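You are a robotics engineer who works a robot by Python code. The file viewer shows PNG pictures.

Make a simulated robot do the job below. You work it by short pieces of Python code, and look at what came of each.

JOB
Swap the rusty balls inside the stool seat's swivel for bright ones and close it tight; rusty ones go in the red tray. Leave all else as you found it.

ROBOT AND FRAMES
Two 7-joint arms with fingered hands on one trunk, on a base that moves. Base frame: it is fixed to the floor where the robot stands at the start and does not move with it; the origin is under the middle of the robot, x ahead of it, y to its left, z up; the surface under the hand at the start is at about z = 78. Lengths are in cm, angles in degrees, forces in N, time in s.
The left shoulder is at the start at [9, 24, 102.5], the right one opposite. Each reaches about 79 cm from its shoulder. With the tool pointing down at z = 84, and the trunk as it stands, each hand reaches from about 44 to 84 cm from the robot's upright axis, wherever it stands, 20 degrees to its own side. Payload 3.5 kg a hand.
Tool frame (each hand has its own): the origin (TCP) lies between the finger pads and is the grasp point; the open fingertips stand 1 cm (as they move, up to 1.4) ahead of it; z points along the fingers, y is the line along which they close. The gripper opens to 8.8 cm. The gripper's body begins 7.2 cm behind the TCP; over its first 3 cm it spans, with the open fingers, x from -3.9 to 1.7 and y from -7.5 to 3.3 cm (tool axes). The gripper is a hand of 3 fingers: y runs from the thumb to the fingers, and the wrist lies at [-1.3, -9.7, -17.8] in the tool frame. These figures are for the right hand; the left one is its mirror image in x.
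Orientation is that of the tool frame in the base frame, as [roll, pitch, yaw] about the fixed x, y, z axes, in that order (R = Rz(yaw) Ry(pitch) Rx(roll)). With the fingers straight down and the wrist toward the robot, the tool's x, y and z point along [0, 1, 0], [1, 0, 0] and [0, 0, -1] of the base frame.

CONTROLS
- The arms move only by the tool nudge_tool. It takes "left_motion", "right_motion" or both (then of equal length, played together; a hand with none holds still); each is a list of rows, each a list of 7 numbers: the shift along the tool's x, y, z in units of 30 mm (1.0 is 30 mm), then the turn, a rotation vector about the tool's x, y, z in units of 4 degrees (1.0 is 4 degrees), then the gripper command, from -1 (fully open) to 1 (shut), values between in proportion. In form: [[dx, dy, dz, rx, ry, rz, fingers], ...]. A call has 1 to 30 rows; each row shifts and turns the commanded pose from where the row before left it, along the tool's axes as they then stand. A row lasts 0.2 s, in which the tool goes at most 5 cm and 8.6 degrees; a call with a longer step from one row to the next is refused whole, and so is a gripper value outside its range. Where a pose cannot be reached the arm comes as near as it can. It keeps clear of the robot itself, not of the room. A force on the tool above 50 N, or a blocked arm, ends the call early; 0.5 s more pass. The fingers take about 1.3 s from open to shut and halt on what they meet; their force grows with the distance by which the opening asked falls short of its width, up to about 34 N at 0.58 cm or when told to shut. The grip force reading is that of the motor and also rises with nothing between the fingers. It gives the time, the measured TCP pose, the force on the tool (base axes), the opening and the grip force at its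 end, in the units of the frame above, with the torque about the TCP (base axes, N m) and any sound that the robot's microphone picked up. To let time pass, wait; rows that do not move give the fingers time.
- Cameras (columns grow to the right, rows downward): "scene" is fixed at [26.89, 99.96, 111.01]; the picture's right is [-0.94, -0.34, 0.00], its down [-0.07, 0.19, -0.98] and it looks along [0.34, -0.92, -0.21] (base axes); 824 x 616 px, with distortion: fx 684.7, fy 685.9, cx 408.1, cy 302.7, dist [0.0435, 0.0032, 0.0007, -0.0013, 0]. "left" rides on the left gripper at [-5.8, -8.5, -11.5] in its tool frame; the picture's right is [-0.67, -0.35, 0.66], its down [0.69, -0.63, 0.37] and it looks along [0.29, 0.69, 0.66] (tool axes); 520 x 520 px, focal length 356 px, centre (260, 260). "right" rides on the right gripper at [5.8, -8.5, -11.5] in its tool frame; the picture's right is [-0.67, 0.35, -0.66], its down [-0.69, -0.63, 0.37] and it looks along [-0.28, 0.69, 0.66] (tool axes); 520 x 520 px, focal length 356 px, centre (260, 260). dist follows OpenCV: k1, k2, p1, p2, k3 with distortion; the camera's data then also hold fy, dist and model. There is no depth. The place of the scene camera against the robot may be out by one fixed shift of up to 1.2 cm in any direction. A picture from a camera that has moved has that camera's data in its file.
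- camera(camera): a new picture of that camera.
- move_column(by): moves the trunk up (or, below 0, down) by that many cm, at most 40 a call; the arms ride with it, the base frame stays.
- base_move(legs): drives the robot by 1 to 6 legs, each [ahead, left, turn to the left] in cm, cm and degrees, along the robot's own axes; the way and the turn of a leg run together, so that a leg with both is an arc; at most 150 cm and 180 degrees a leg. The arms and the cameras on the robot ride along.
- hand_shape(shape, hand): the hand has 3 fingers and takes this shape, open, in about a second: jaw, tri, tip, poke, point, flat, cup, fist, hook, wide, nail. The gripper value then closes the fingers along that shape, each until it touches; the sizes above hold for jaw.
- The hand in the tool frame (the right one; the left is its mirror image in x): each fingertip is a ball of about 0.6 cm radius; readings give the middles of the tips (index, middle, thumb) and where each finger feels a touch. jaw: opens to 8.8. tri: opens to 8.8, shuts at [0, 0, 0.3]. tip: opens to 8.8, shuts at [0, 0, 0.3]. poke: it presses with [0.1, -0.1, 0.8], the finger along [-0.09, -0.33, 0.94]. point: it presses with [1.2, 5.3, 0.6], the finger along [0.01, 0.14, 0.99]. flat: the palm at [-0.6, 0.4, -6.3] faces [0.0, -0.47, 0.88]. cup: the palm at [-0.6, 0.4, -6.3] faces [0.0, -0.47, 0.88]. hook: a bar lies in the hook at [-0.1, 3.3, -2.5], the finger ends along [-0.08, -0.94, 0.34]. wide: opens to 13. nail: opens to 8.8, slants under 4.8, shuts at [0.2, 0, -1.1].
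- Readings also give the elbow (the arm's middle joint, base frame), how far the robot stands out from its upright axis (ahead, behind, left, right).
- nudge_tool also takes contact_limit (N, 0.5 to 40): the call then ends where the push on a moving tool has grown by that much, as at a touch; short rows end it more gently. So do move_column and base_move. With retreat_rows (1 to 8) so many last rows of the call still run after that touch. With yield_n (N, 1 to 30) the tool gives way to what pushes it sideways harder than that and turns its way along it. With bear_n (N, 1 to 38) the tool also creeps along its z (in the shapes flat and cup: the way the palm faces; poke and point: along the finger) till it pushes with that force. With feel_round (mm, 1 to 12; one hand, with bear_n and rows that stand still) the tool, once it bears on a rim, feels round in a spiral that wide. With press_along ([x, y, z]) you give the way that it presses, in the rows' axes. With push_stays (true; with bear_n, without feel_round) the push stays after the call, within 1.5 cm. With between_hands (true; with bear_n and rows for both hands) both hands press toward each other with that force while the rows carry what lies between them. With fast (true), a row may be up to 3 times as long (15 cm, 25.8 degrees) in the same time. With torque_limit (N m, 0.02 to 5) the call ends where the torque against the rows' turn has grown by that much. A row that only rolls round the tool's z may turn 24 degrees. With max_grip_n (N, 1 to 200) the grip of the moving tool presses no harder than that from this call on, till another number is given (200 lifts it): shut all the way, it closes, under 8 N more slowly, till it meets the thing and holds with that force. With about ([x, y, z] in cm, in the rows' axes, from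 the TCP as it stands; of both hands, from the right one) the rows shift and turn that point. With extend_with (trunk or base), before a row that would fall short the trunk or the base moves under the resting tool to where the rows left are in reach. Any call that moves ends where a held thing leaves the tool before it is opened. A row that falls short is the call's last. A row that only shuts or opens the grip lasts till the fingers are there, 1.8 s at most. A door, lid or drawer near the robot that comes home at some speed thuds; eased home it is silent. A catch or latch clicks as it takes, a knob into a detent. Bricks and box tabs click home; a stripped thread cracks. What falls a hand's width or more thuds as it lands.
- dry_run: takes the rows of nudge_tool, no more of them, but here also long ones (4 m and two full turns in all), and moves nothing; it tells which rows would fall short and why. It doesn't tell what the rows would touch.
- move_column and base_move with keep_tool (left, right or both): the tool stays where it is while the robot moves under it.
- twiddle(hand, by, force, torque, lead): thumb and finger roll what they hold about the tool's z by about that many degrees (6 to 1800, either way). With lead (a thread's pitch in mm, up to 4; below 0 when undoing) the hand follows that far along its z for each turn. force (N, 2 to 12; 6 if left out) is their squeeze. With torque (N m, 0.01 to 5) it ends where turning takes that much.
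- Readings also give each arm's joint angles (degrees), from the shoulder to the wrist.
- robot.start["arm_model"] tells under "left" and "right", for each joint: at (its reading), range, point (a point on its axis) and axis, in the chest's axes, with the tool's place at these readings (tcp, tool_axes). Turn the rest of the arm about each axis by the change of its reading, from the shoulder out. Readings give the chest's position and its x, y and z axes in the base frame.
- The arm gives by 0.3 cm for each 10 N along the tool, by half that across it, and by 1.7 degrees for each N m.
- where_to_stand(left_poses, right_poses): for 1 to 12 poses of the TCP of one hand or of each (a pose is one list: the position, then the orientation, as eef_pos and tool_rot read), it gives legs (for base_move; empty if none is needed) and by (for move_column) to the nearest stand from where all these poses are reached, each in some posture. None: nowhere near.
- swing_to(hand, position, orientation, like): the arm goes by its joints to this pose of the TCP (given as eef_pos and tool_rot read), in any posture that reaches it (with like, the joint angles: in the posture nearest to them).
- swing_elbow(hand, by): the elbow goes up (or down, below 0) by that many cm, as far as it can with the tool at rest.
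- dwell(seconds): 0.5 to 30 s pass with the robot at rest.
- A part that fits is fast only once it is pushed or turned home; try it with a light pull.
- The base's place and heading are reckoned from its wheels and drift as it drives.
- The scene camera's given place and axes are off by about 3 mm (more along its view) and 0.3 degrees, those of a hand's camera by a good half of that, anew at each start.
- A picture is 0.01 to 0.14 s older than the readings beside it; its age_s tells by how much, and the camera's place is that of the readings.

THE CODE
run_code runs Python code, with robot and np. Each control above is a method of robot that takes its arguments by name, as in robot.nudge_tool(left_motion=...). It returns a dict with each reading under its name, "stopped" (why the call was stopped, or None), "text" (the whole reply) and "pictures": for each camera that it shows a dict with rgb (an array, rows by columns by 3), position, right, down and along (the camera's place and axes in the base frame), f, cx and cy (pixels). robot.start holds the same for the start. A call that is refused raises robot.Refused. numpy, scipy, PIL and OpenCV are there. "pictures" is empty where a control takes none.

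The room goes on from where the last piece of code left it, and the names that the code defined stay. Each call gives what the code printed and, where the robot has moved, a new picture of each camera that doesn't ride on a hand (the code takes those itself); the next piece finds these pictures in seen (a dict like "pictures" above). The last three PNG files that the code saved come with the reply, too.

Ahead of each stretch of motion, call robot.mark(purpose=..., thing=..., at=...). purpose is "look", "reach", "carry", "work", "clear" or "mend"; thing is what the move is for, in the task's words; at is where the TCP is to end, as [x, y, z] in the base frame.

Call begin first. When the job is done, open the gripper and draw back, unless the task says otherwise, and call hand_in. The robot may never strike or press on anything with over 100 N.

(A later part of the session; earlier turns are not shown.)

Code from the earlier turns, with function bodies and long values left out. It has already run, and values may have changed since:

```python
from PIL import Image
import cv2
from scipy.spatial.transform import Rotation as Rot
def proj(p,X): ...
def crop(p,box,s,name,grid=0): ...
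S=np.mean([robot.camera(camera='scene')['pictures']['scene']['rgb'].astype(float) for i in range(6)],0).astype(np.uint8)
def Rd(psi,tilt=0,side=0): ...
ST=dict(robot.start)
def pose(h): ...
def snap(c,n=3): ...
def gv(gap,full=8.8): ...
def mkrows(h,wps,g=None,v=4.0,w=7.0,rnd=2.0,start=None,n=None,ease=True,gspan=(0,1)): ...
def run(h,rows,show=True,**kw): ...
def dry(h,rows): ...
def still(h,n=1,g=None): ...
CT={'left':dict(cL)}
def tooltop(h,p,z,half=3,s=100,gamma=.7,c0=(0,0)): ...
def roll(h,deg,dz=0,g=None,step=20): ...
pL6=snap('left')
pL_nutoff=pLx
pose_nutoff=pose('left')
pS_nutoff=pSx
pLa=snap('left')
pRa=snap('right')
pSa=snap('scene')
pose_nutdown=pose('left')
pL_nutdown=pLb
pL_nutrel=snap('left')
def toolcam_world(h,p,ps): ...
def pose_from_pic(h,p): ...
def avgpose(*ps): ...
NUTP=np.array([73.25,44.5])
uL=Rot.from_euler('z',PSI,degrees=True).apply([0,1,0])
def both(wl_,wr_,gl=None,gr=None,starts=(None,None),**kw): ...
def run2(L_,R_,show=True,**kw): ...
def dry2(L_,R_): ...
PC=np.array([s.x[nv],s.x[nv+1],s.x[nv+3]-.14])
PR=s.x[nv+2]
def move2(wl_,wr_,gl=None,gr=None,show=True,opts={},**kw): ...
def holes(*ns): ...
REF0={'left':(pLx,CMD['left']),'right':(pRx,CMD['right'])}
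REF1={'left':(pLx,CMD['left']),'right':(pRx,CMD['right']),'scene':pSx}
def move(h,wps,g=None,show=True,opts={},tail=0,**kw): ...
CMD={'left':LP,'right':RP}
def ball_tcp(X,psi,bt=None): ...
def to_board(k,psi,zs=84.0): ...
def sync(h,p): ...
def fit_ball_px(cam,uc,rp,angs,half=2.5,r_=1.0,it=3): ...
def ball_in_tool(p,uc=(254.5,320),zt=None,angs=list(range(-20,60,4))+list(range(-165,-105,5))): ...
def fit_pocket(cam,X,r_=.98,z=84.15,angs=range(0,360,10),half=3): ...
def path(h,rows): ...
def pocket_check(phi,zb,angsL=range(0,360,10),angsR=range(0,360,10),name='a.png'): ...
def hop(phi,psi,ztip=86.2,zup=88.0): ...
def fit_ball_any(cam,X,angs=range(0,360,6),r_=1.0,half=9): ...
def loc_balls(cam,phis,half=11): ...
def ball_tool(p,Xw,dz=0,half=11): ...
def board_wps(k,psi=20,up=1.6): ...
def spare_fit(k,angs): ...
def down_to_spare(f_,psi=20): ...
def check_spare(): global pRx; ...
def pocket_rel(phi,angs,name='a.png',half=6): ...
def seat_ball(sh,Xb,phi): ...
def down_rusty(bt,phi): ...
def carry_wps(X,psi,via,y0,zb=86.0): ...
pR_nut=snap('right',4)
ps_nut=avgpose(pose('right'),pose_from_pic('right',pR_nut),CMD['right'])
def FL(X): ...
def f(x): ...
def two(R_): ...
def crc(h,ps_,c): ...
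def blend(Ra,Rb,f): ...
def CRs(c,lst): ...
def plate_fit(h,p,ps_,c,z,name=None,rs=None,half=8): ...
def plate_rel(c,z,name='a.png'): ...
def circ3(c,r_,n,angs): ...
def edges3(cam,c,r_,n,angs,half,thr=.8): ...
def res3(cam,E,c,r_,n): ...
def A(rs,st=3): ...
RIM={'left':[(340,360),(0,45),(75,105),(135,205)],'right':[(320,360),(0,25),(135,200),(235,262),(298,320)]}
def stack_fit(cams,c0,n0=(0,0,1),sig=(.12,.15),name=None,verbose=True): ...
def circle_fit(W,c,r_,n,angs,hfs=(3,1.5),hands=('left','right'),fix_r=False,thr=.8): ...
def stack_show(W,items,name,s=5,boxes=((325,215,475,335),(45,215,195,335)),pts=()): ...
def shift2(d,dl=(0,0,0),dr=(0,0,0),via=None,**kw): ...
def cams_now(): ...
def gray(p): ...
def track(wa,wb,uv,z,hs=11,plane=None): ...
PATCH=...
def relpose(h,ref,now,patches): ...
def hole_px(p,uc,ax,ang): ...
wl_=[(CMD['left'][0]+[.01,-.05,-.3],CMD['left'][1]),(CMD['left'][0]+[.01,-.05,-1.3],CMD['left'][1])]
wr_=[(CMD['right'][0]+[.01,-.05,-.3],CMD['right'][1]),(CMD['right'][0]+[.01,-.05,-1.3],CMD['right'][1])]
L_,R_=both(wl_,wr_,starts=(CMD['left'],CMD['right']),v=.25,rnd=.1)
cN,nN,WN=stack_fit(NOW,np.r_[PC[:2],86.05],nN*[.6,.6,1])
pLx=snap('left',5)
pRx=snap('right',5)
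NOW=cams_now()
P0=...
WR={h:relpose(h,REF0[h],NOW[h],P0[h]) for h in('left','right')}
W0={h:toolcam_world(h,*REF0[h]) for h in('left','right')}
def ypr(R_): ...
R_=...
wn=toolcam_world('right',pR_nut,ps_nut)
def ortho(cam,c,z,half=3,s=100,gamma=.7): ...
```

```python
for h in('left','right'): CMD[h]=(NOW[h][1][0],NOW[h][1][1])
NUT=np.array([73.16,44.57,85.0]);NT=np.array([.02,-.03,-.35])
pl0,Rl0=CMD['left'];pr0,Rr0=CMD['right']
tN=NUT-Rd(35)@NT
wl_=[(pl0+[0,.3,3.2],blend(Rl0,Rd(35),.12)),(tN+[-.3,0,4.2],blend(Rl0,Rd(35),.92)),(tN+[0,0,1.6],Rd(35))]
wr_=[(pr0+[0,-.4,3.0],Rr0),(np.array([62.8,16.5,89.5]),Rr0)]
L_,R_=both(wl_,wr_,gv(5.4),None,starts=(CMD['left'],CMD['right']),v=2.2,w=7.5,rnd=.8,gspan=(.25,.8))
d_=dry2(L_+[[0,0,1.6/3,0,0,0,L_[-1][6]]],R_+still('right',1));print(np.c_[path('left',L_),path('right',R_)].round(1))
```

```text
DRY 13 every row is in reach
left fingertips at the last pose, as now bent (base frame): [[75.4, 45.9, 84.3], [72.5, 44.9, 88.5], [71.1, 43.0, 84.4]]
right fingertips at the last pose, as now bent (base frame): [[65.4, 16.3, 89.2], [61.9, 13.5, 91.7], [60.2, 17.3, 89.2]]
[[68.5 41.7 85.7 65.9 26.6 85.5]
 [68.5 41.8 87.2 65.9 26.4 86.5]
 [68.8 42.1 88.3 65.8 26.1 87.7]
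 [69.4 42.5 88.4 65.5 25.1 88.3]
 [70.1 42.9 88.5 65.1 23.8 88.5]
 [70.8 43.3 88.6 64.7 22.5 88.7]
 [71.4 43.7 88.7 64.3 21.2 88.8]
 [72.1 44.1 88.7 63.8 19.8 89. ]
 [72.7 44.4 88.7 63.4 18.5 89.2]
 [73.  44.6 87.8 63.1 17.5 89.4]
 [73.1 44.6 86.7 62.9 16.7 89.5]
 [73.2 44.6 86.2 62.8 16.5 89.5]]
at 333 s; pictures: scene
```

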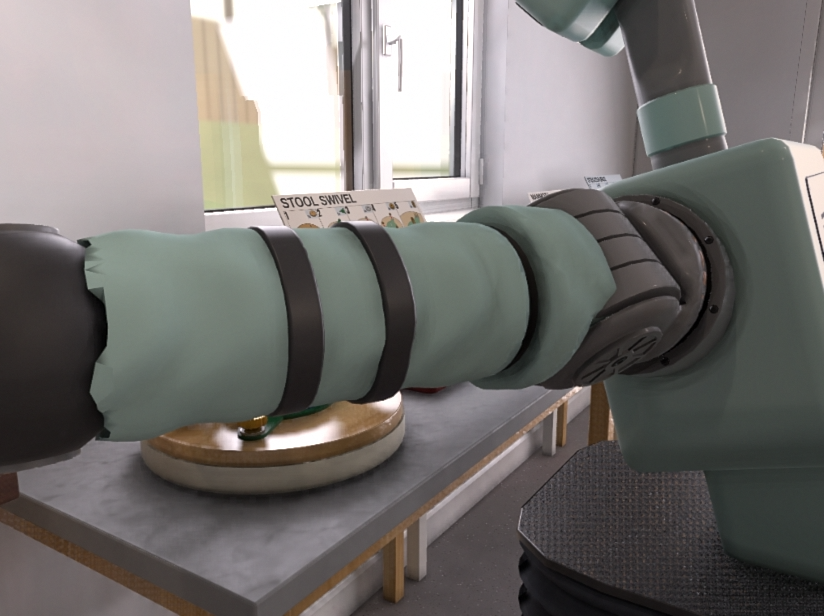

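```python
robot.mark(purpose='reach',thing='red nut',at=[float(x) for x in tN])
r=move2(wl_,wr_,gl=gv(5.4),v=2.2,w=7.5,rnd=.8,gspan=(.25,.8))
pLx=snap('left',4);pRx=snap('right',3)
for h,p_ in(('left',pLx),('right',pRx)): print(h,pose_from_pic(h,p_)[0].round(2),CMD[h][0].round(2))
ps_=avgpose(pose('left'),pose_from_pic('left',pLx),CMD['left']);wl=toolcam_world('left',pLx,ps_);print(ps_[0])
Image.fromarray(np.hstack([pLx['rgb'],pRx['rgb']])).save('a.png')
Image.fromarray(np.hstack([tooltop('left',pLx,ps_[0][2]-85.0,half=3,s=100),tooltop('left',pL_nutrel,-.35,half=3,s=100)])).save('b.png')
```

```text
t 336.4 stopped: None
  left [73.24, 44.46, 86.25] [-180.0, -0.3, 124.5] F [0.2, -0.1, 0.6] T [-0.01, 0.0, 0.02] gap 5.29 grip 0.1 
     tips [[0.06, 3.2, 0.35], [0.67, -0.37, -3.88], [0.12, -3.26, 0.17]] q [105.1, 63.1, -83.3, 113.8, 107.3, -123.0, 162.9] elb [59.2, 68.01, 108.83]
  right [62.84, 16.6, 89.47] [179.7, -44.8, 79.5] F [0.6, 0.0, 0.1] T [0.03, -0.03, 0.0] gap 4.03 grip 0.1 
     tips [[-0.09, 2.57, 0.26], [-0.73, -0.23, -3.85], [0.01, -2.78, 0.32]] q [63.0, 72.1, -41.8, 129.1, 72.2, -54.7, 105.4] elb [31.82, -16.41, 98.29]
  > left joints allow a turn about the tool's z of: [180.0, -10.0]
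  > right joints allow a turn about the tool's z of: [110.0, -20.0]
left [73.33 44.67 86.34] [73.2  44.57 86.25]
right [62.95 16.62 89.46] [62.8 16.5 89.5]
[73.26 44.57 86.28]
at 336 s; pictures: scene, a.png, b.png
```

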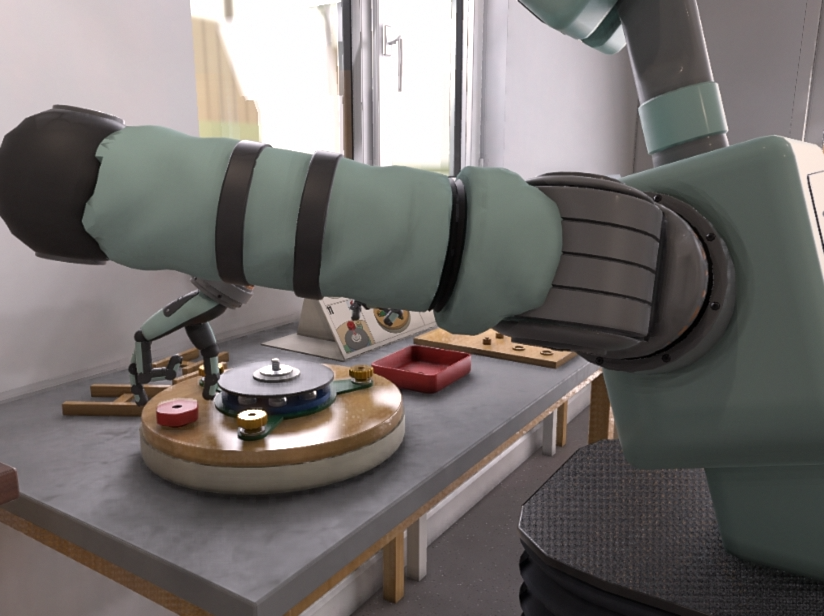

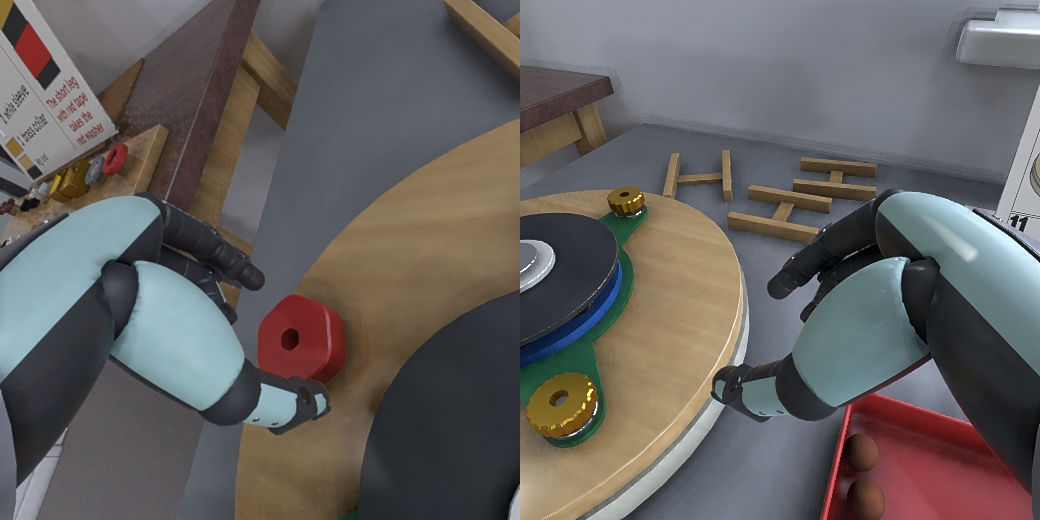

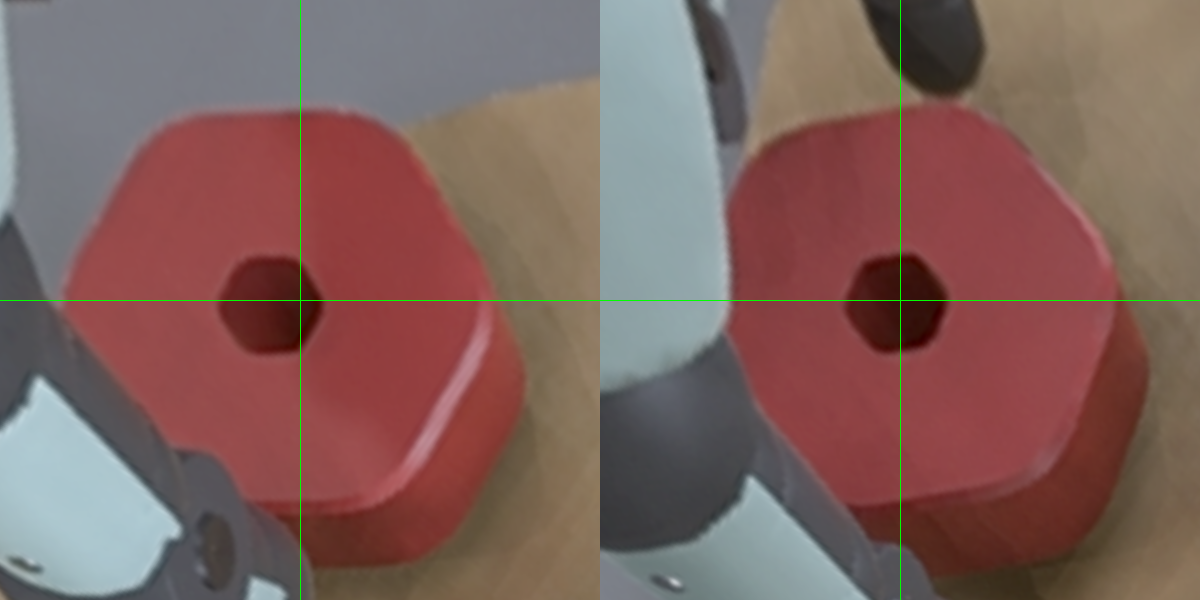

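```python
p0,R0=CMD['left'];sh=R0@np.array([.27,-.01,0])
r=move('left',[(p0+sh+[0,0,-.5],R0),(p0+sh+[0,0,-1.63],R0)],v=.6,rnd=.2,opts=dict(contact_limit=2))
pLx=snap('left',4);print(pose_from_pic('left',pLx)[0],CMD['left'][0])
def nut_top(p,z=-.35,c0=(0,0)):
    """hexagon fit of the nut's top: centre of the dark socket, flat to flat width"""
    a=tooltop('left',p,z,half=3,s=100,gamma=1,c0=c0).astype(float);a[300,:]=a[298,:];a[:,300]=a[:,298]
    R_=cv2.GaussianBlur(a[:,:,0],(0,0),3);sub=R_[200:400,200:400];ring=np.median(R_[180:420,180:420]);m=(sub<ring*.8).astype(np.uint8)
    n,lab,st,cen=cv2.connectedComponentsWithStats(m);k=1+np.argmax(st[1:,4]);x,y,w,h_=st[k,:4]
    return np.array([c0[0]+(100-cen[k][0])/100,c0[1]+(100-cen[k][1])/100]).round(3),round(float(np.sqrt(st[k,4]/np.pi)/100),3)
for nm in('pLx','pL_nutrel','pL_nutdown','pL_nutoff','pLa','pL6'): print(nm,nut_top(globals()[nm]))
Image.fromarray(np.hstack([tooltop('left',pLx,-.35,half=3,s=100),tooltop('left',pL_nutrel,-.35,half=3,s=100)])).save('b.png')
```

```text
t 337.6 stopped: None
  left [73.12, 44.6, 84.43] [-180.0, -0.3, 124.5] F [0.2, 0.5, 0.0] T [0.02, -0.04, 0.01] gap 5.29 grip 0.0 
     tips [[0.06, 3.2, 0.35], [0.67, -0.37, -3.88], [0.12, -3.26, 0.17]] q [103.2, 62.6, -83.9, 114.3, 104.8, -121.9, 163.5] elb [59.39, 68.09, 108.01]
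  > left joints allow a turn about the tool's z of: [180.0, -10.0]
[73.04 44.67 84.8 ] [73.03 44.79 84.62]
pLx (array([0.07, 0.02]), 0.511)
pL_nutrel (array([ 0.04, -0.03]), 0.52)
pL_nutdown (array([ 0.05, -0.01]), 0.515)
pL_nutoff (array([0.09, 0.02]), 0.505)
pLa (array([ 0.1 , -0.05]), 0.506)
pL6 (array([ 0.03, -0.02]), 0.504)
at 338 s; pictures: scene, b.png
```

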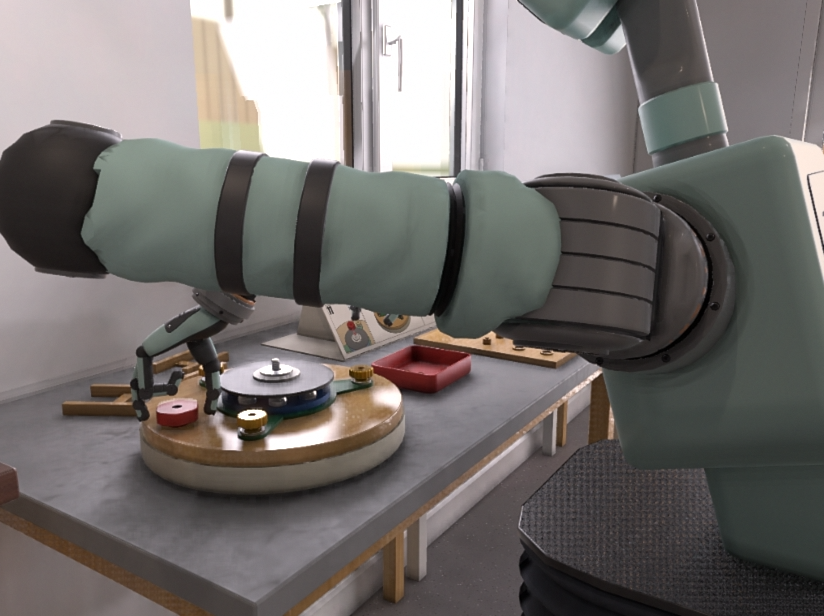

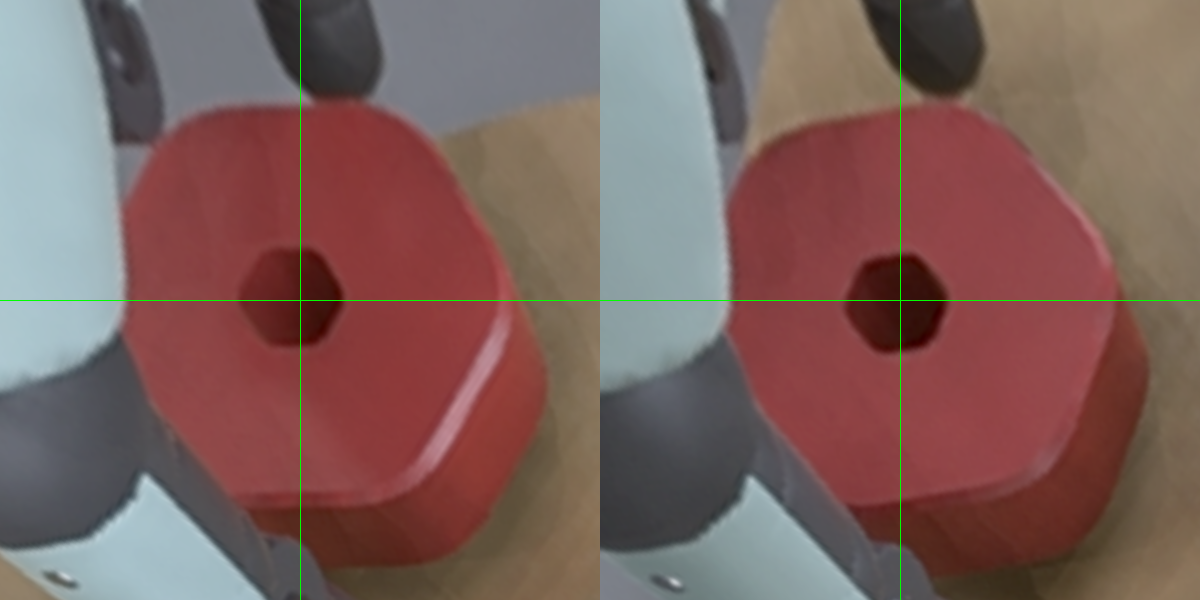

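```python
r=run('left',still('left',1,gv(4.3))+still('left',1,1.0)+still('left',2,1.0),max_grip_n=8)
pLx=snap('left',4);print(nut_top(pLx),pose_from_pic('left',pLx)[0]);sync('left',pLx)
Image.fromarray(np.hstack([tooltop('left',pLx,-.35,half=3,s=100),tooltop('left',pL_nutoff,-.35,half=3,s=100)])).save('b.png')
p0,R0=CMD['left'];print(p0,ypr(R0))
tS=np.array([67.36,34.31,90.2])
wps=[(p0+[0,0,4.2],Rd(34.5)),((p0+tS)/2*[1,1,0]+[0,0,90.9],Rd(34)),(tS+[0,0,.7],Rd(34)),(tS,Rd(34))]
rows=mkrows('left',wps,start=CMD['left'],v=2.2,rnd=1.0);print(path('left',rows).round(2))
d_=dry('left',rows+[[0,0,1.5/3,0,0,0,1]]+roll('left',120,.05))
```

```text
t 339.0 stopped: None
  left [73.12, 44.61, 84.43] [-180.0, -0.3, 124.5] F [-0.2, -0.5, 0.3] T [-0.01, 0.0, -0.01] gap 3.68 grip 8.3 
     tips [[0.05, 2.34, 0.4], [0.84, -0.32, -4.45], [0.03, -2.6, 0.21]] q [103.2, 62.6, -83.9, 114.3, 104.8, -121.9, 163.5] elb [59.07, 67.78, 108.18]
  > left_touch: [[0.11, 2.05, 0.33], -, [-0.11, -2.22, 0.18]]
  > left joints allow a turn about the tool's z of: [180.0, -10.0]
(array([0.1 , 0.05]), 0.511) [73.05 44.68 84.8 ]
[73.07 44.69 84.62] [180.   -0.1 124.7]
[[73.07 44.69 85.29]
 [73.06 44.68 87.04]
 [72.78 44.17 88.8 ]
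 [71.89 42.56 89.67]
 [70.91 40.76 90.39]
 [69.9  38.92 90.85]
 [68.85 37.03 90.9 ]
 [67.94 35.36 90.84]
 [67.48 34.52 90.44]
 [67.36 34.31 90.2 ]]
DRY 18 every row is in reach
left fingertips at the last pose, as now bent (base frame): [[67.5, 31.9, 88.2], [68.1, 34.6, 93.1], [67.2, 36.9, 88.4]]
at 339 s; pictures: scene, b.png
```

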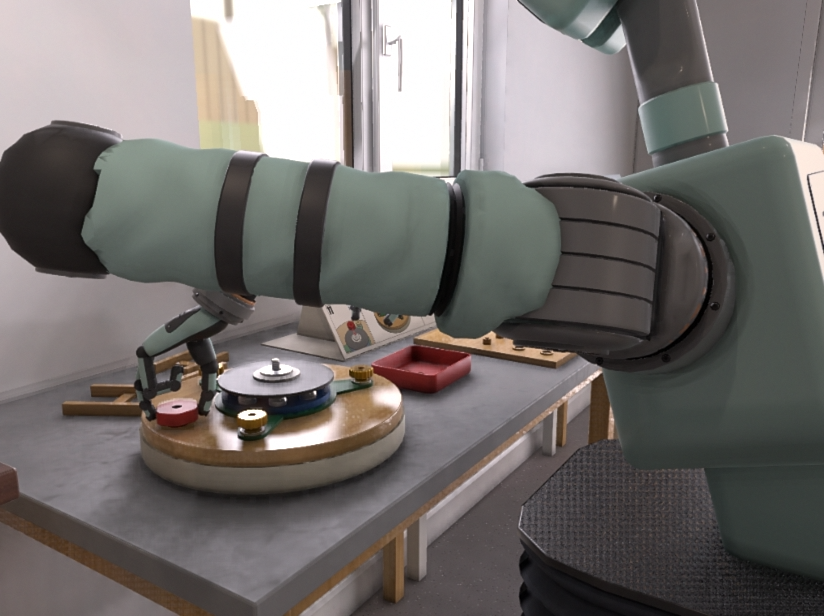

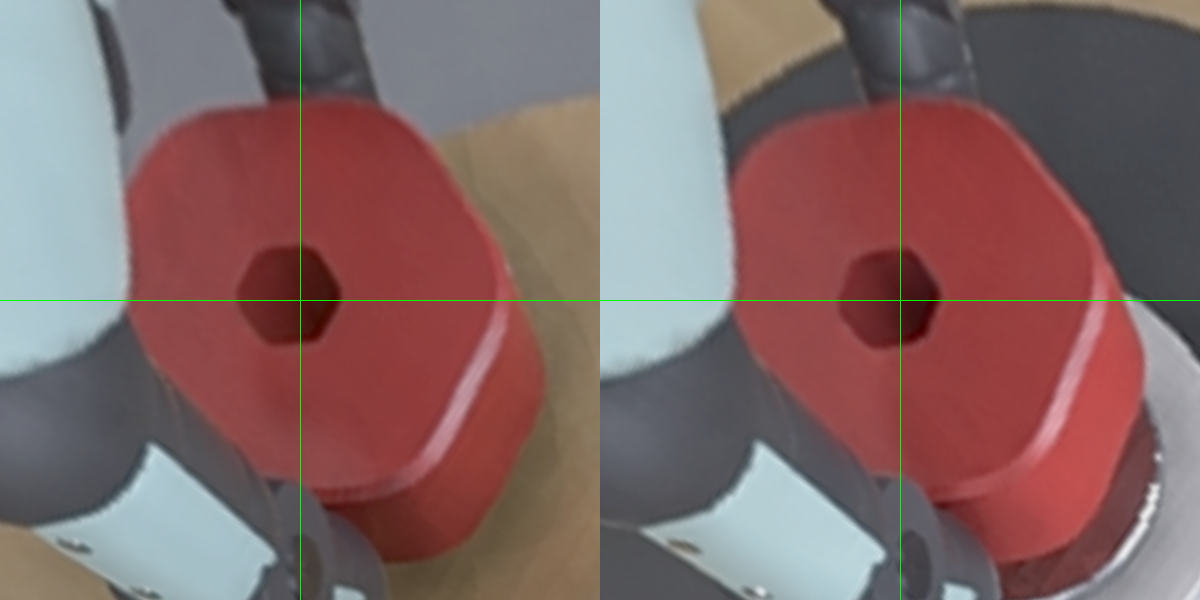

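```python
robot.mark(purpose='carry',thing='red nut',at=[67.36,34.31,88.9])
r=move('left',wps,v=2.2,rnd=1.0)
pLx=snap('left',5);pSx=snap('scene',6);print(nut_top(pLx),pose_from_pic('left',pLx)[0],CMD['left'][0])
Image.fromarray(np.hstack([pLx['rgb'],pL_nutoff['rgb'],pLa['rgb']])).save('a.png')
Image.fromarray(np.hstack([crop(p_,(240,320,310,390),8,None,10) for p_ in(pSx,pS_nutoff,pSa)])).save('b.png')
```

```text
t 341.6 stopped: None
  left [67.43, 34.23, 90.23] [180.0, 0.1, 124.0] F [0.6, 0.1, -0.1] T [0.0, -0.02, 0.0] gap 3.68 grip 8.0 
     tips [[0.05, 2.34, 0.4], [0.86, -0.22, -4.92], [0.03, -2.6, 0.21]] q [131.6, 46.2, -100.8, 110.8, 122.9, -113.9, 172.5] elb [58.36, 57.07, 118.07]
  > left_touch: [[0.13, 2.05, 0.28], -, [-0.11, -2.13, 0.23]]
  > left joints allow a turn about the tool's z of: [180.0, -40.0]
(array([0.09, 0.04]), 0.506) [67.46 34.32 90.31] [67.36 34.31 90.2 ]
at 342 s; pictures: scene, a.png, b.png
```

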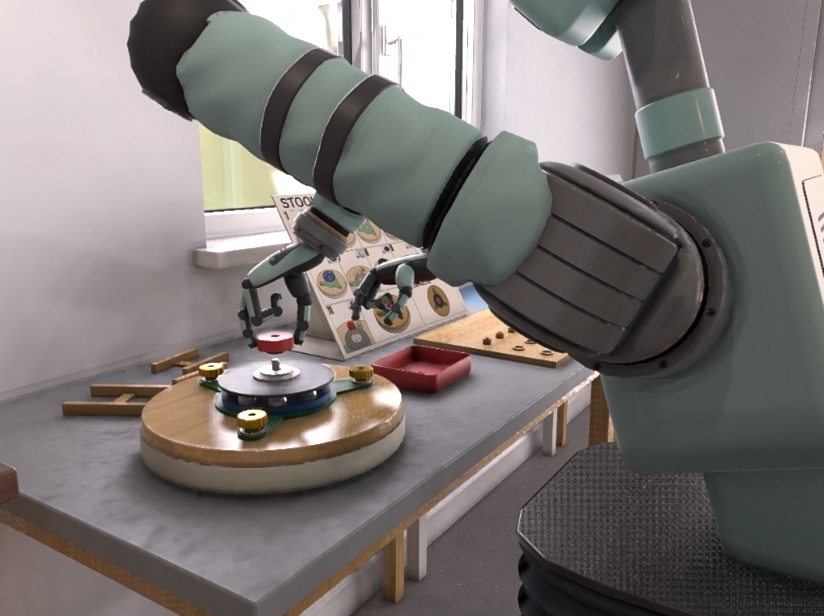

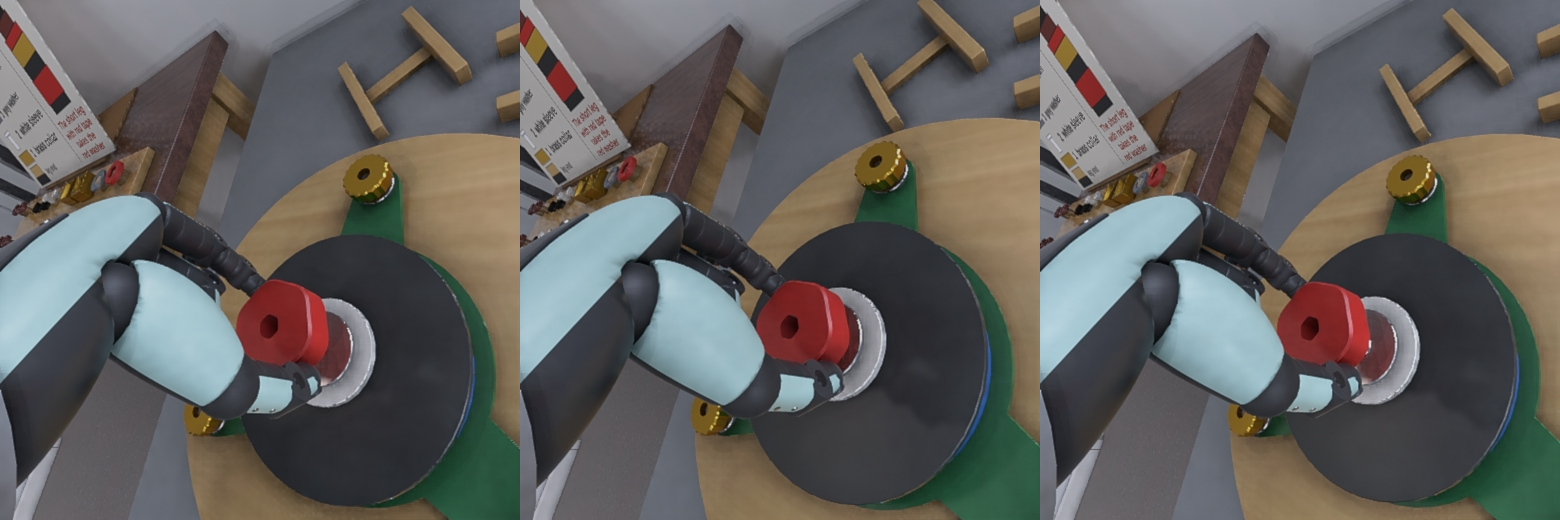

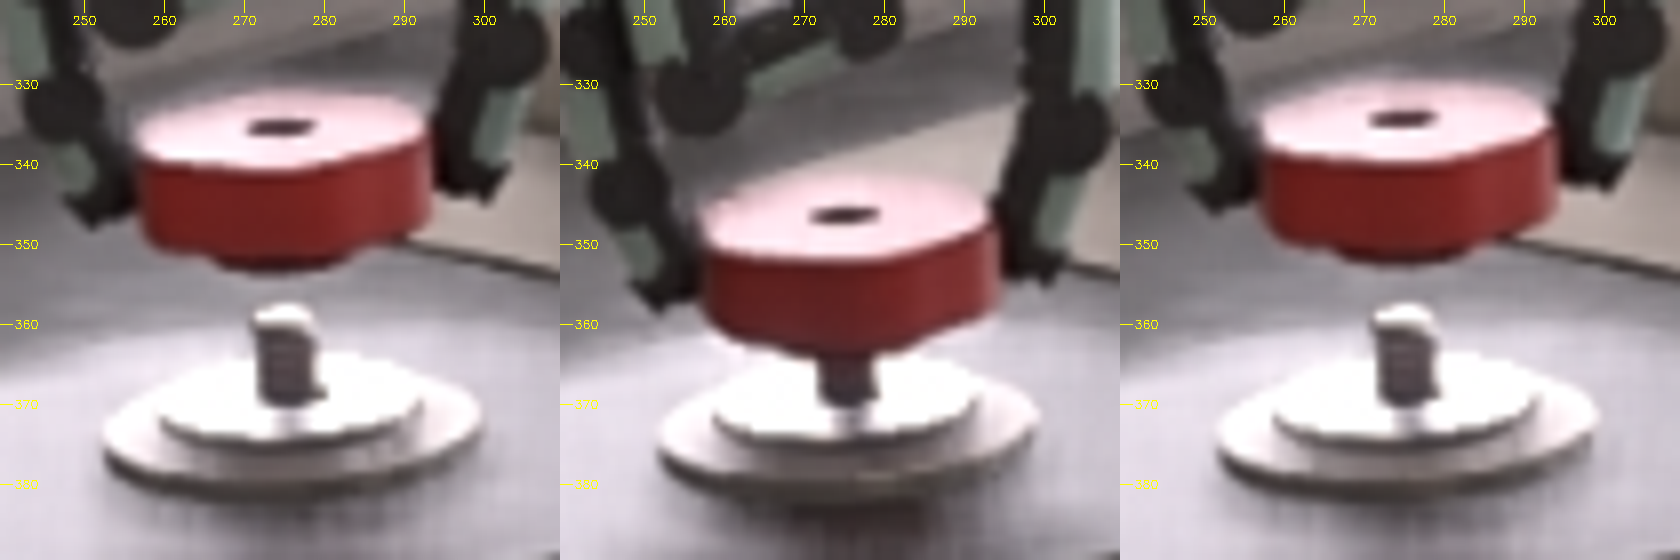

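```python
PN=[((356,163),85.26,9),((362,168),85.0,22),((193,420),85.26,13),((490,412),83.45,11),((420,488),83.45,11),((485,320),83.3,9),((455,265),83.3,7),((340,205),83.45,7),((396,215),83.45,7),((505,445),83.4,9),((400,122),83.1,9),((480,120),83.1,9),((290,160),83.1,8),((180,480),83.1,9),
    ((338,57),79.2,9),((374,124),79.2,9),((462,62),79.2,10),((410,12),79.2,9),((365,85),79.2,9),((500,88),79.2,10),((500,25),79.2,9),((270,50),78,10)]
now=(pLx,avgpose(pose('left'),pose_from_pic('left',pLx),CMD['left']))
refo=(pL_nutoff,avgpose(pose_nutoff,pose_from_pic('left',pL_nutoff)))
def handpose(h,w_):
    A_=np.stack([CT[h][k] for k in('right','down','along')],1);B_=np.stack([w_[k] for k in('right','down','along')],1)
    Rr=B_@np.linalg.inv(A_);return w_['position']-Rr@CT[h]['position'],Rr
def nut_world(p,ps_,z=-.35): c_=nut_top(p,z)[0];return ps_[0]+ps_[1]@np.r_[c_,z]
hn=handpose('left',relpose('left',refo,now,PN));print('now',hn[0].round(2),ypr(hn[1]),nut_world(pLx,hn).round(2))
h6=handpose('left',relpose('left',refo,(pL6,pose_from_pic('left',pL6)),PN));print('pL6',h6[0].round(2),ypr(h6[1]),nut_world(pL6,h6).round(2))
ha=handpose('left',relpose('left',refo,(pLa,pose_from_pic('left',pLa)),PN));print('pLa',ha[0].round(2),ypr(ha[1]),nut_world(pLa,ha).round(2))
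print('off',refo[1][0].round(2),ypr(refo[1][1]),nut_world(pL_nutoff,refo[1]).round(2))
def scene_hole(p,uc):
    a=p['rgb'].astype(float)[:,:,1] if isinstance(p,dict) else p.astype(float)[:,:,1]
    x0,y0=int(round(uc[0])),int(round(uc[1]));sub=a[y0-3:y0+3,x0-7:x0+8];w=np.clip(np.percentile(sub,85)-sub-25,0,None)
    Y,X=np.mgrid[y0-3:y0+3,x0-7:x0+8];return np.round([(w*X).sum()/w.sum(),(w*Y).sum()/w.sum()],2)
print(scene_hole(pSx,(274.7,335.5)),scene_hole(pS_nutoff,(275,346.4)),scene_hole(pSa,(274.8,334.4)),scene_hole(S,(274.5,353.1)))
for nm in('pS','pS1','pS2','pS3'): print(nm,scene_hole(globals()[nm],(274.7,352 if nm in('pS','pS1') else 350)))
```

```text
left 20 corr [-0.05 -0.14 -0.06 -0.07 -0.1   0.12] sd [0.02 0.01 0.02 0.08 0.05 0.03] rms px 0.83
now [67.37 34.15 90.19] [179.9   0.2 124.2] [67.36 34.25 90.54]
left 22 corr [-0.11 -0.06 -0.09 -0.01 -0.02 -0.05] sd [0.01 0.01 0.01 0.06 0.04 0.02] rms px 0.75
pL6 [67.38 34.32 88.5 ] [179.7   0.2 124.1] [67.34 34.33 88.85]
left 21 corr [-0.05  0.04 -0.23 -0.05 -0.13  0.  ] sd [0.01 0.01 0.02 0.07 0.04 0.02] rms px 1.38
pLa [67.33 34.28 90.39] [179.8   0.2 123.9] [67.23 34.33 90.74]
off [67.29 34.29 88.98] [179.7   0.1 123.9] [67.26 34.37 89.33]
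[274.64 335.24] [275.09 346.47] [274.89 333.91] [274.59 353.1 ]
code145:16: RuntimeWarning: invalid value encountered in scalar divide
  Y,X=np.mgrid[y0-3:y0+3,x0-7:x0+8];return np.round([(w*X).sum()/w.sum(),(w*Y).sum()/w.sum()],2)
pS [nan nan]
pS1 [274.59 352.71]
pS2 [276.42 349.5 ]
pS3 [274.58 350.66]
at 342 s; pictures: none, as the robot has not moved
```

```python
CMD['left']=(hn[0],CMD['left'][1]);p0,R0=CMD['left'];sh=np.array([.03,.07,0])
r=move('left',[(p0+sh+[0,0,-.3],R0),(p0+sh+[0,0,-1.55],R0)],v=.25,rnd=.1,opts=dict(contact_limit=3))
def nut_state(ref=True):
    global pLx,pSx,hn
    pLx=snap('left',4);pSx=snap('scene',6);now=(pLx,avgpose(pose('left'),pose_from_pic('left',pLx)))
    if ref: hn=handpose('left',relpose('left',refo,now,PN));print('hand',hn[0].round(2),ypr(hn[1]),'nut in tool',nut_top(pLx),'nut',nut_world(pLx,hn).round(2))
    a=pSx['rgb'].astype(float)[:,:,1];v0=340+np.argmin(a[340:355,272:278].mean(1)-.5*(a[337:352,272:278].mean(1)+a[342:357,272:278].mean(1)))
    print('scene hole',scene_hole(pSx,(274.7,v0+.4)))
    Image.fromarray(np.hstack([tooltop('left',pLx,-.35,half=3,s=93)[:556],crop(pSx,(240,320,310,390),8,None,10)[:556],crop(S,(240,320,310,390),8,None,10)[:556]])).save('a.png')
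nut_state()
```

```text
t 344.1 stopped: stopped in row 8 (left hand): the force on the tool changed by as much as was asked; the commanded pose now lies on the row's line, as far along as the tool got
  left [67.44, 34.2, 88.81] [180.0, 0.1, 124.0] F [0.3, 0.9, 2.6] T [-0.03, -0.02, 0.0] gap 3.68 grip 7.6 
     tips [[0.01, 2.4, 0.26], [0.86, -0.22, -4.92], [0.13, -2.55, 0.24]] q [130.0, 45.6, -101.5, 111.2, 120.6, -112.8, 173.3] elb [58.7, 56.93, 117.4]
  > left_touch: [[0.08, 2.06, 0.29], -, [0.05, -2.05, 0.26]]
  > left joints allow a turn about the tool's z of: [190.0, -40.0]
  > stopped in row 8 (left hand): the force on the tool changed by as much as was asked; the commanded pose now lies on the row's line, as far along as the tool got
left 22 corr [-0.07 -0.01 -0.14  0.04 -0.09  0.07] sd [0.01 0.01 0.01 0.05 0.03 0.02] rms px 0.89
hand [67.38 34.25 88.7 ] [179.9   0.2 124.2] nut in tool (array([0.13, 0.09]), 0.514) nut [67.38 34.4  89.05]
scene hole [274.5  348.05]
at 344 s; pictures: scene, a.png
```

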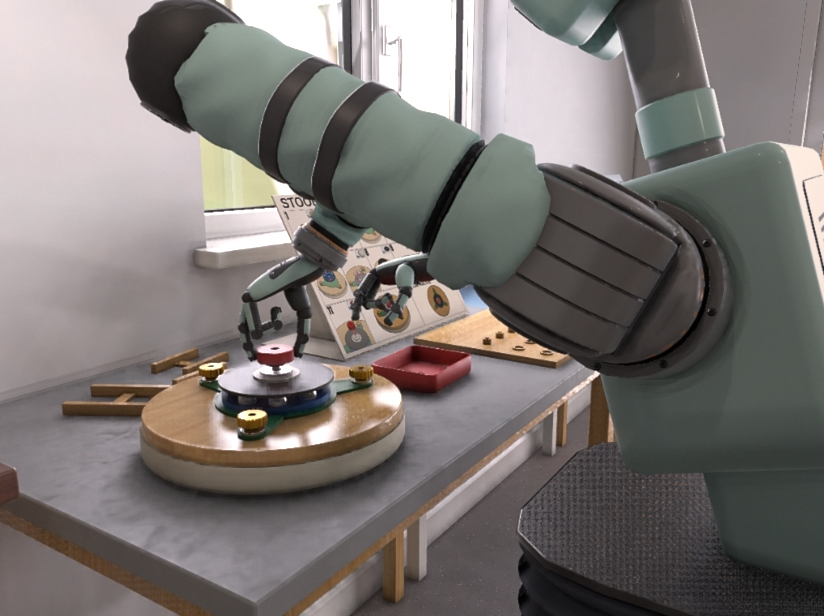

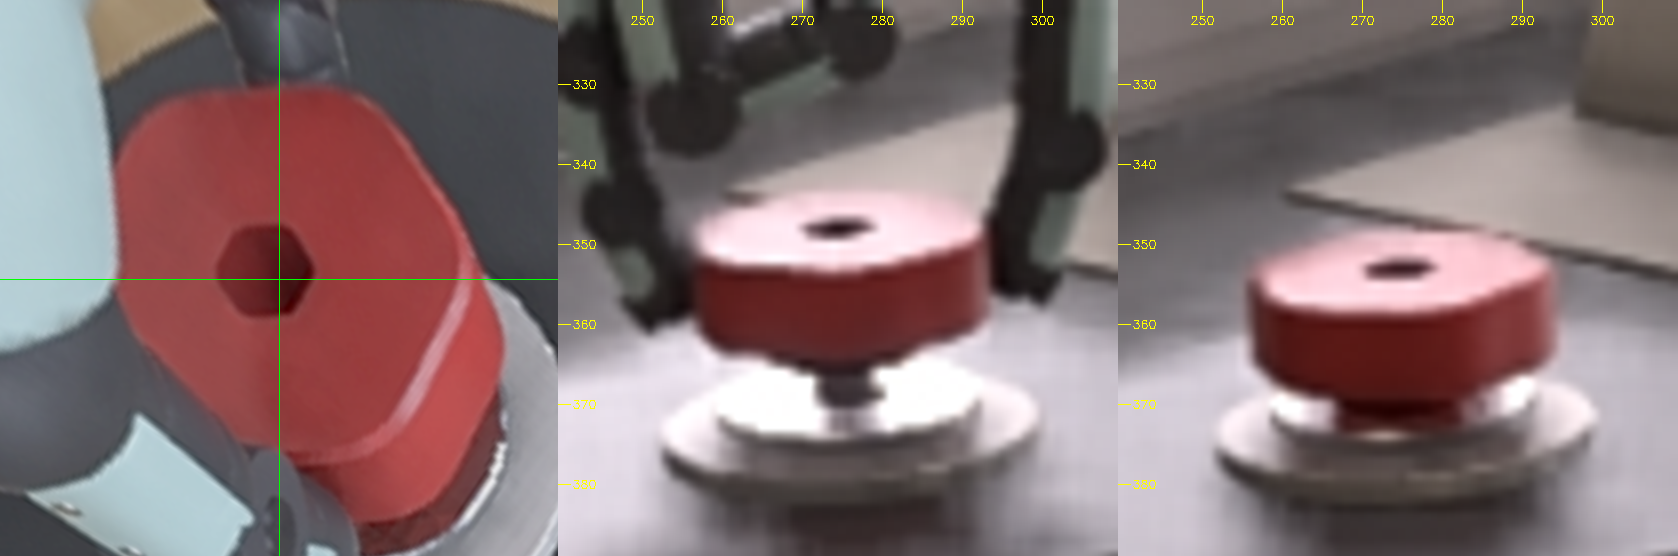

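```python
robot.mark(purpose='work',thing='red nut',at=[67.36,34.32,88.15])
try:
    r=run('left',roll('left',120,0),bear_n=3,torque_limit=.2,about=[.09,.01,0])
except robot.Refused as e:
    print('refused',e)
nut_state(False)
```

```text
t 346.0 stopped: None
  left [67.31, 34.41, 88.61] [179.9, -0.3, 4.0] F [1.2, -0.9, 2.2] T [-0.01, 0.0, 0.05] gap 3.68 grip 8.0 
     tips [[0.03, 2.45, 0.27], [0.86, -0.22, -4.92], [0.0, -2.41, 0.24]] q [94.6, 68.1, -66.3, 110.6, 119.1, -64.0, 6.1] elb [57.9, 71.57, 105.9]
  > left_touch: [[0.07, 2.23, 0.32], -, [-0.16, -1.98, 0.17]]
  > left joints allow a turn about the tool's z of: [70.0, -160.0]
scene hole [272.29 348.54]
at 346 s; pictures: scene, a.png
```

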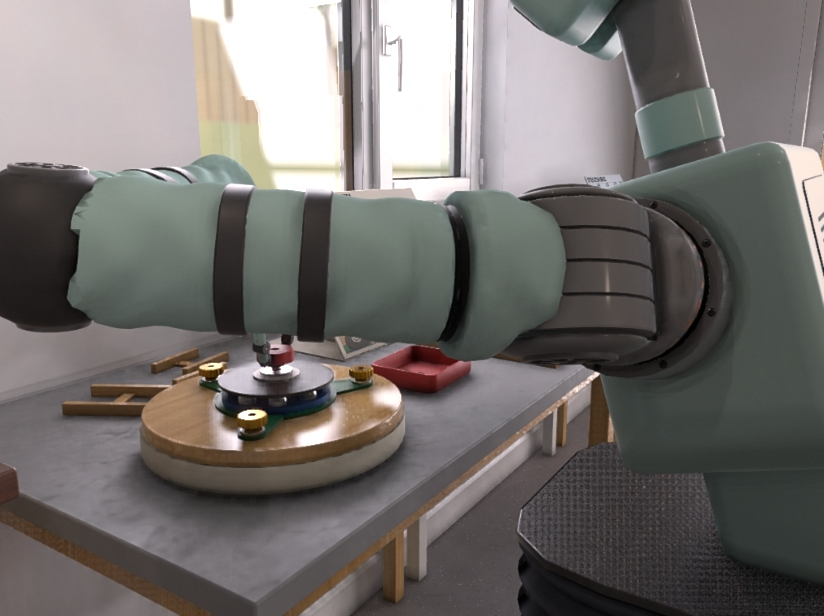

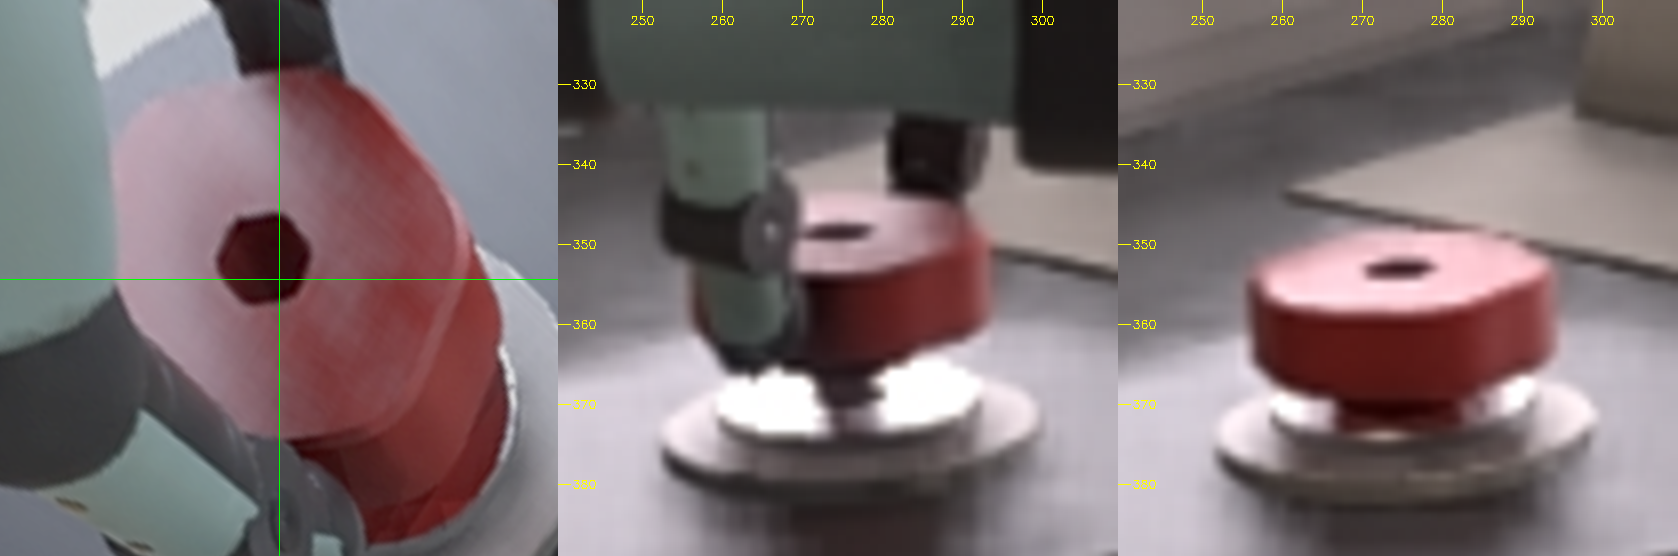

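```python
def back_rows(shift_tool=(0,0,0),deg=-120,g=gv(5.4)):
    rows=roll('left',deg,0,g=g,step=24);Rc=np.eye(3);w=np.array([r_[5] for r_ in rows]);w=w/w.sum()
    for r_,w_ in zip(rows,w):
        r_[:3]=[float(x) for x in Rc.T@np.array(shift_tool,float)*w_/3];Rc=Rc@Rot.from_euler('z',r_[5]*4,degrees=True).as_matrix()
    return rows
def regrip(shift=(0,0,0),deg=-120): return still('left',1,gv(5.4))+back_rows(shift,deg)+still('left',1,1.0)
def turn(deg=120): return roll('left',deg,.15*deg/360,g=1.0)
r=run('left',regrip((.07,.04,-.15)),max_grip_n=8)
nut_state()
```

```text
t 350.3 stopped: None
  left [67.46, 34.34, 88.58] [180.0, 0.1, 124.1] F [-0.1, 0.3, 0.2] T [-0.01, 0.0, -0.06] gap 3.83 grip 7.9 
     tips [[0.03, 2.45, 0.27], [0.76, -0.27, -4.49], [-0.04, -2.5, 0.2]] q [130.9, 45.2, -103.0, 111.4, 120.3, -111.1, 172.9] elb [58.21, 56.82, 117.56]
  > left_touch: [[0.01, 2.23, 0.29], -, [-0.12, -2.0, 0.17]]
  > left joints allow a turn about the tool's z of: [190.0, -40.0]
left 22 corr [-0.17 -0.01 -0.03  0.03 -0.03  0.05] sd [0.01 0.01 0.01 0.05 0.03 0.02] rms px 0.66
hand [67.27 34.3  88.6 ] [179.9   0.1 124.2] nut in tool (array([0.06, 0.2 ]), 0.513) nut [67.4  34.46 88.95]
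scene hole [274.5  348.46]
at 350 s; pictures: scene, a.png
```

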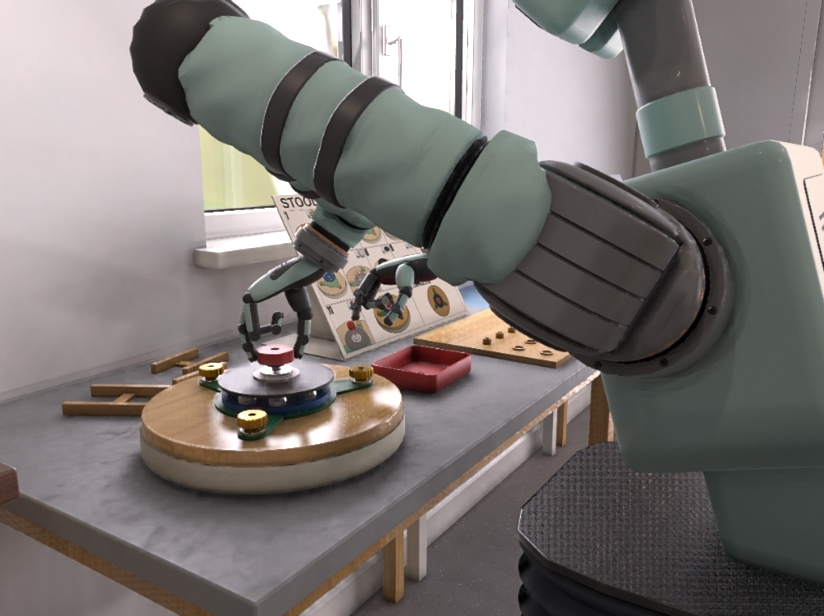

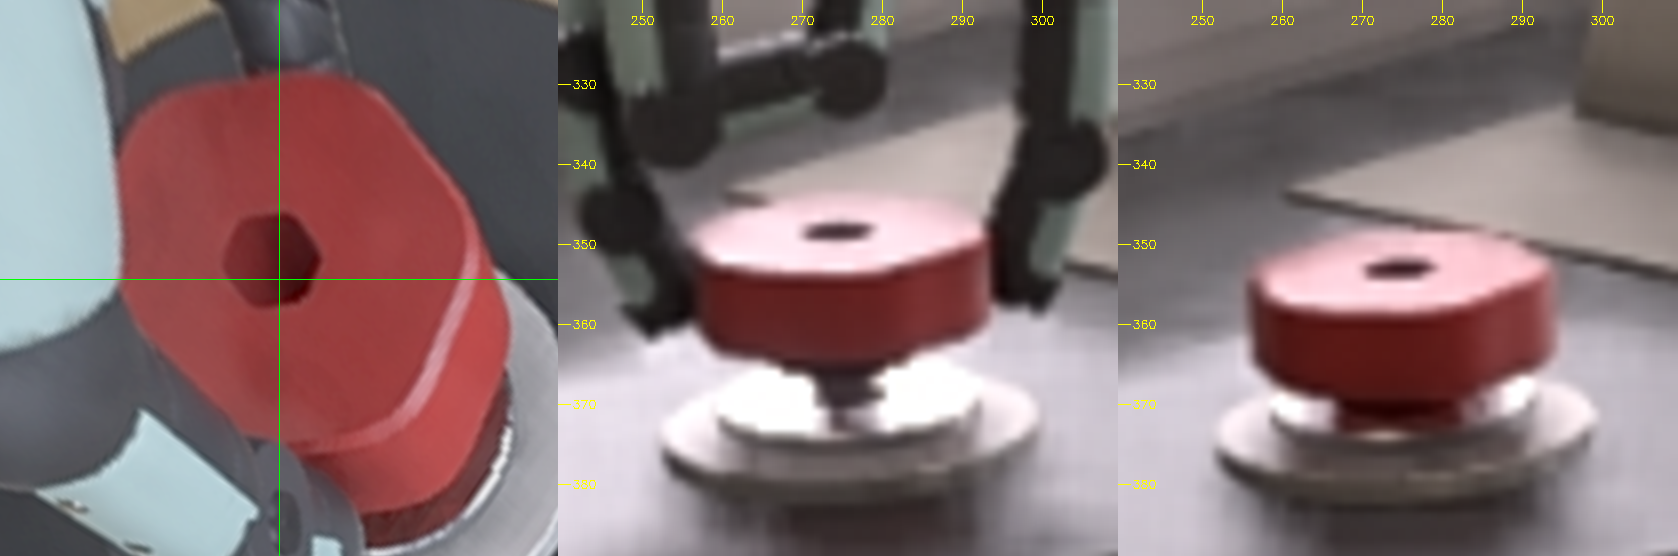

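```python
rows=turn()+regrip((0,0,-.04))+turn()+regrip();print(len(rows))
r=run('left',rows,torque_limit=.2)
nut_state()
```

```text
30
t 361.4 stopped: None
  left [67.35, 34.24, 88.54] [179.9, 0.0, 124.1] F [1.5, 0.2, -0.1] T [-0.07, 0.02, -0.03] gap 3.61 grip 8.4 
     tips [[-0.04, 2.36, 0.3], [0.76, -0.27, -4.49], [0.04, -2.53, 0.27]] q [130.4, 45.2, -102.5, 111.2, 120.4, -111.9, 173.1] elb [58.92, 56.62, 117.62]
  > left_touch: [[-0.01, 2.12, 0.29], -, [-0.01, -2.07, 0.34]]
  > left joints allow a turn about the tool's z of: [190.0, -40.0]
left 22 corr [-0.03 -0.03 -0.02  0.08 -0.05  0.05] sd [0.01 0.01 0.01 0.06 0.04 0.02] rms px 1.32
hand [67.32 34.32 88.58] [179.8  -0.1 124.2] nut in tool (array([0.04, 0.08]), 0.511) nut [67.36 34.39 88.93]
scene hole [274.53 349.38]
at 361 s; pictures: scene, a.png
```

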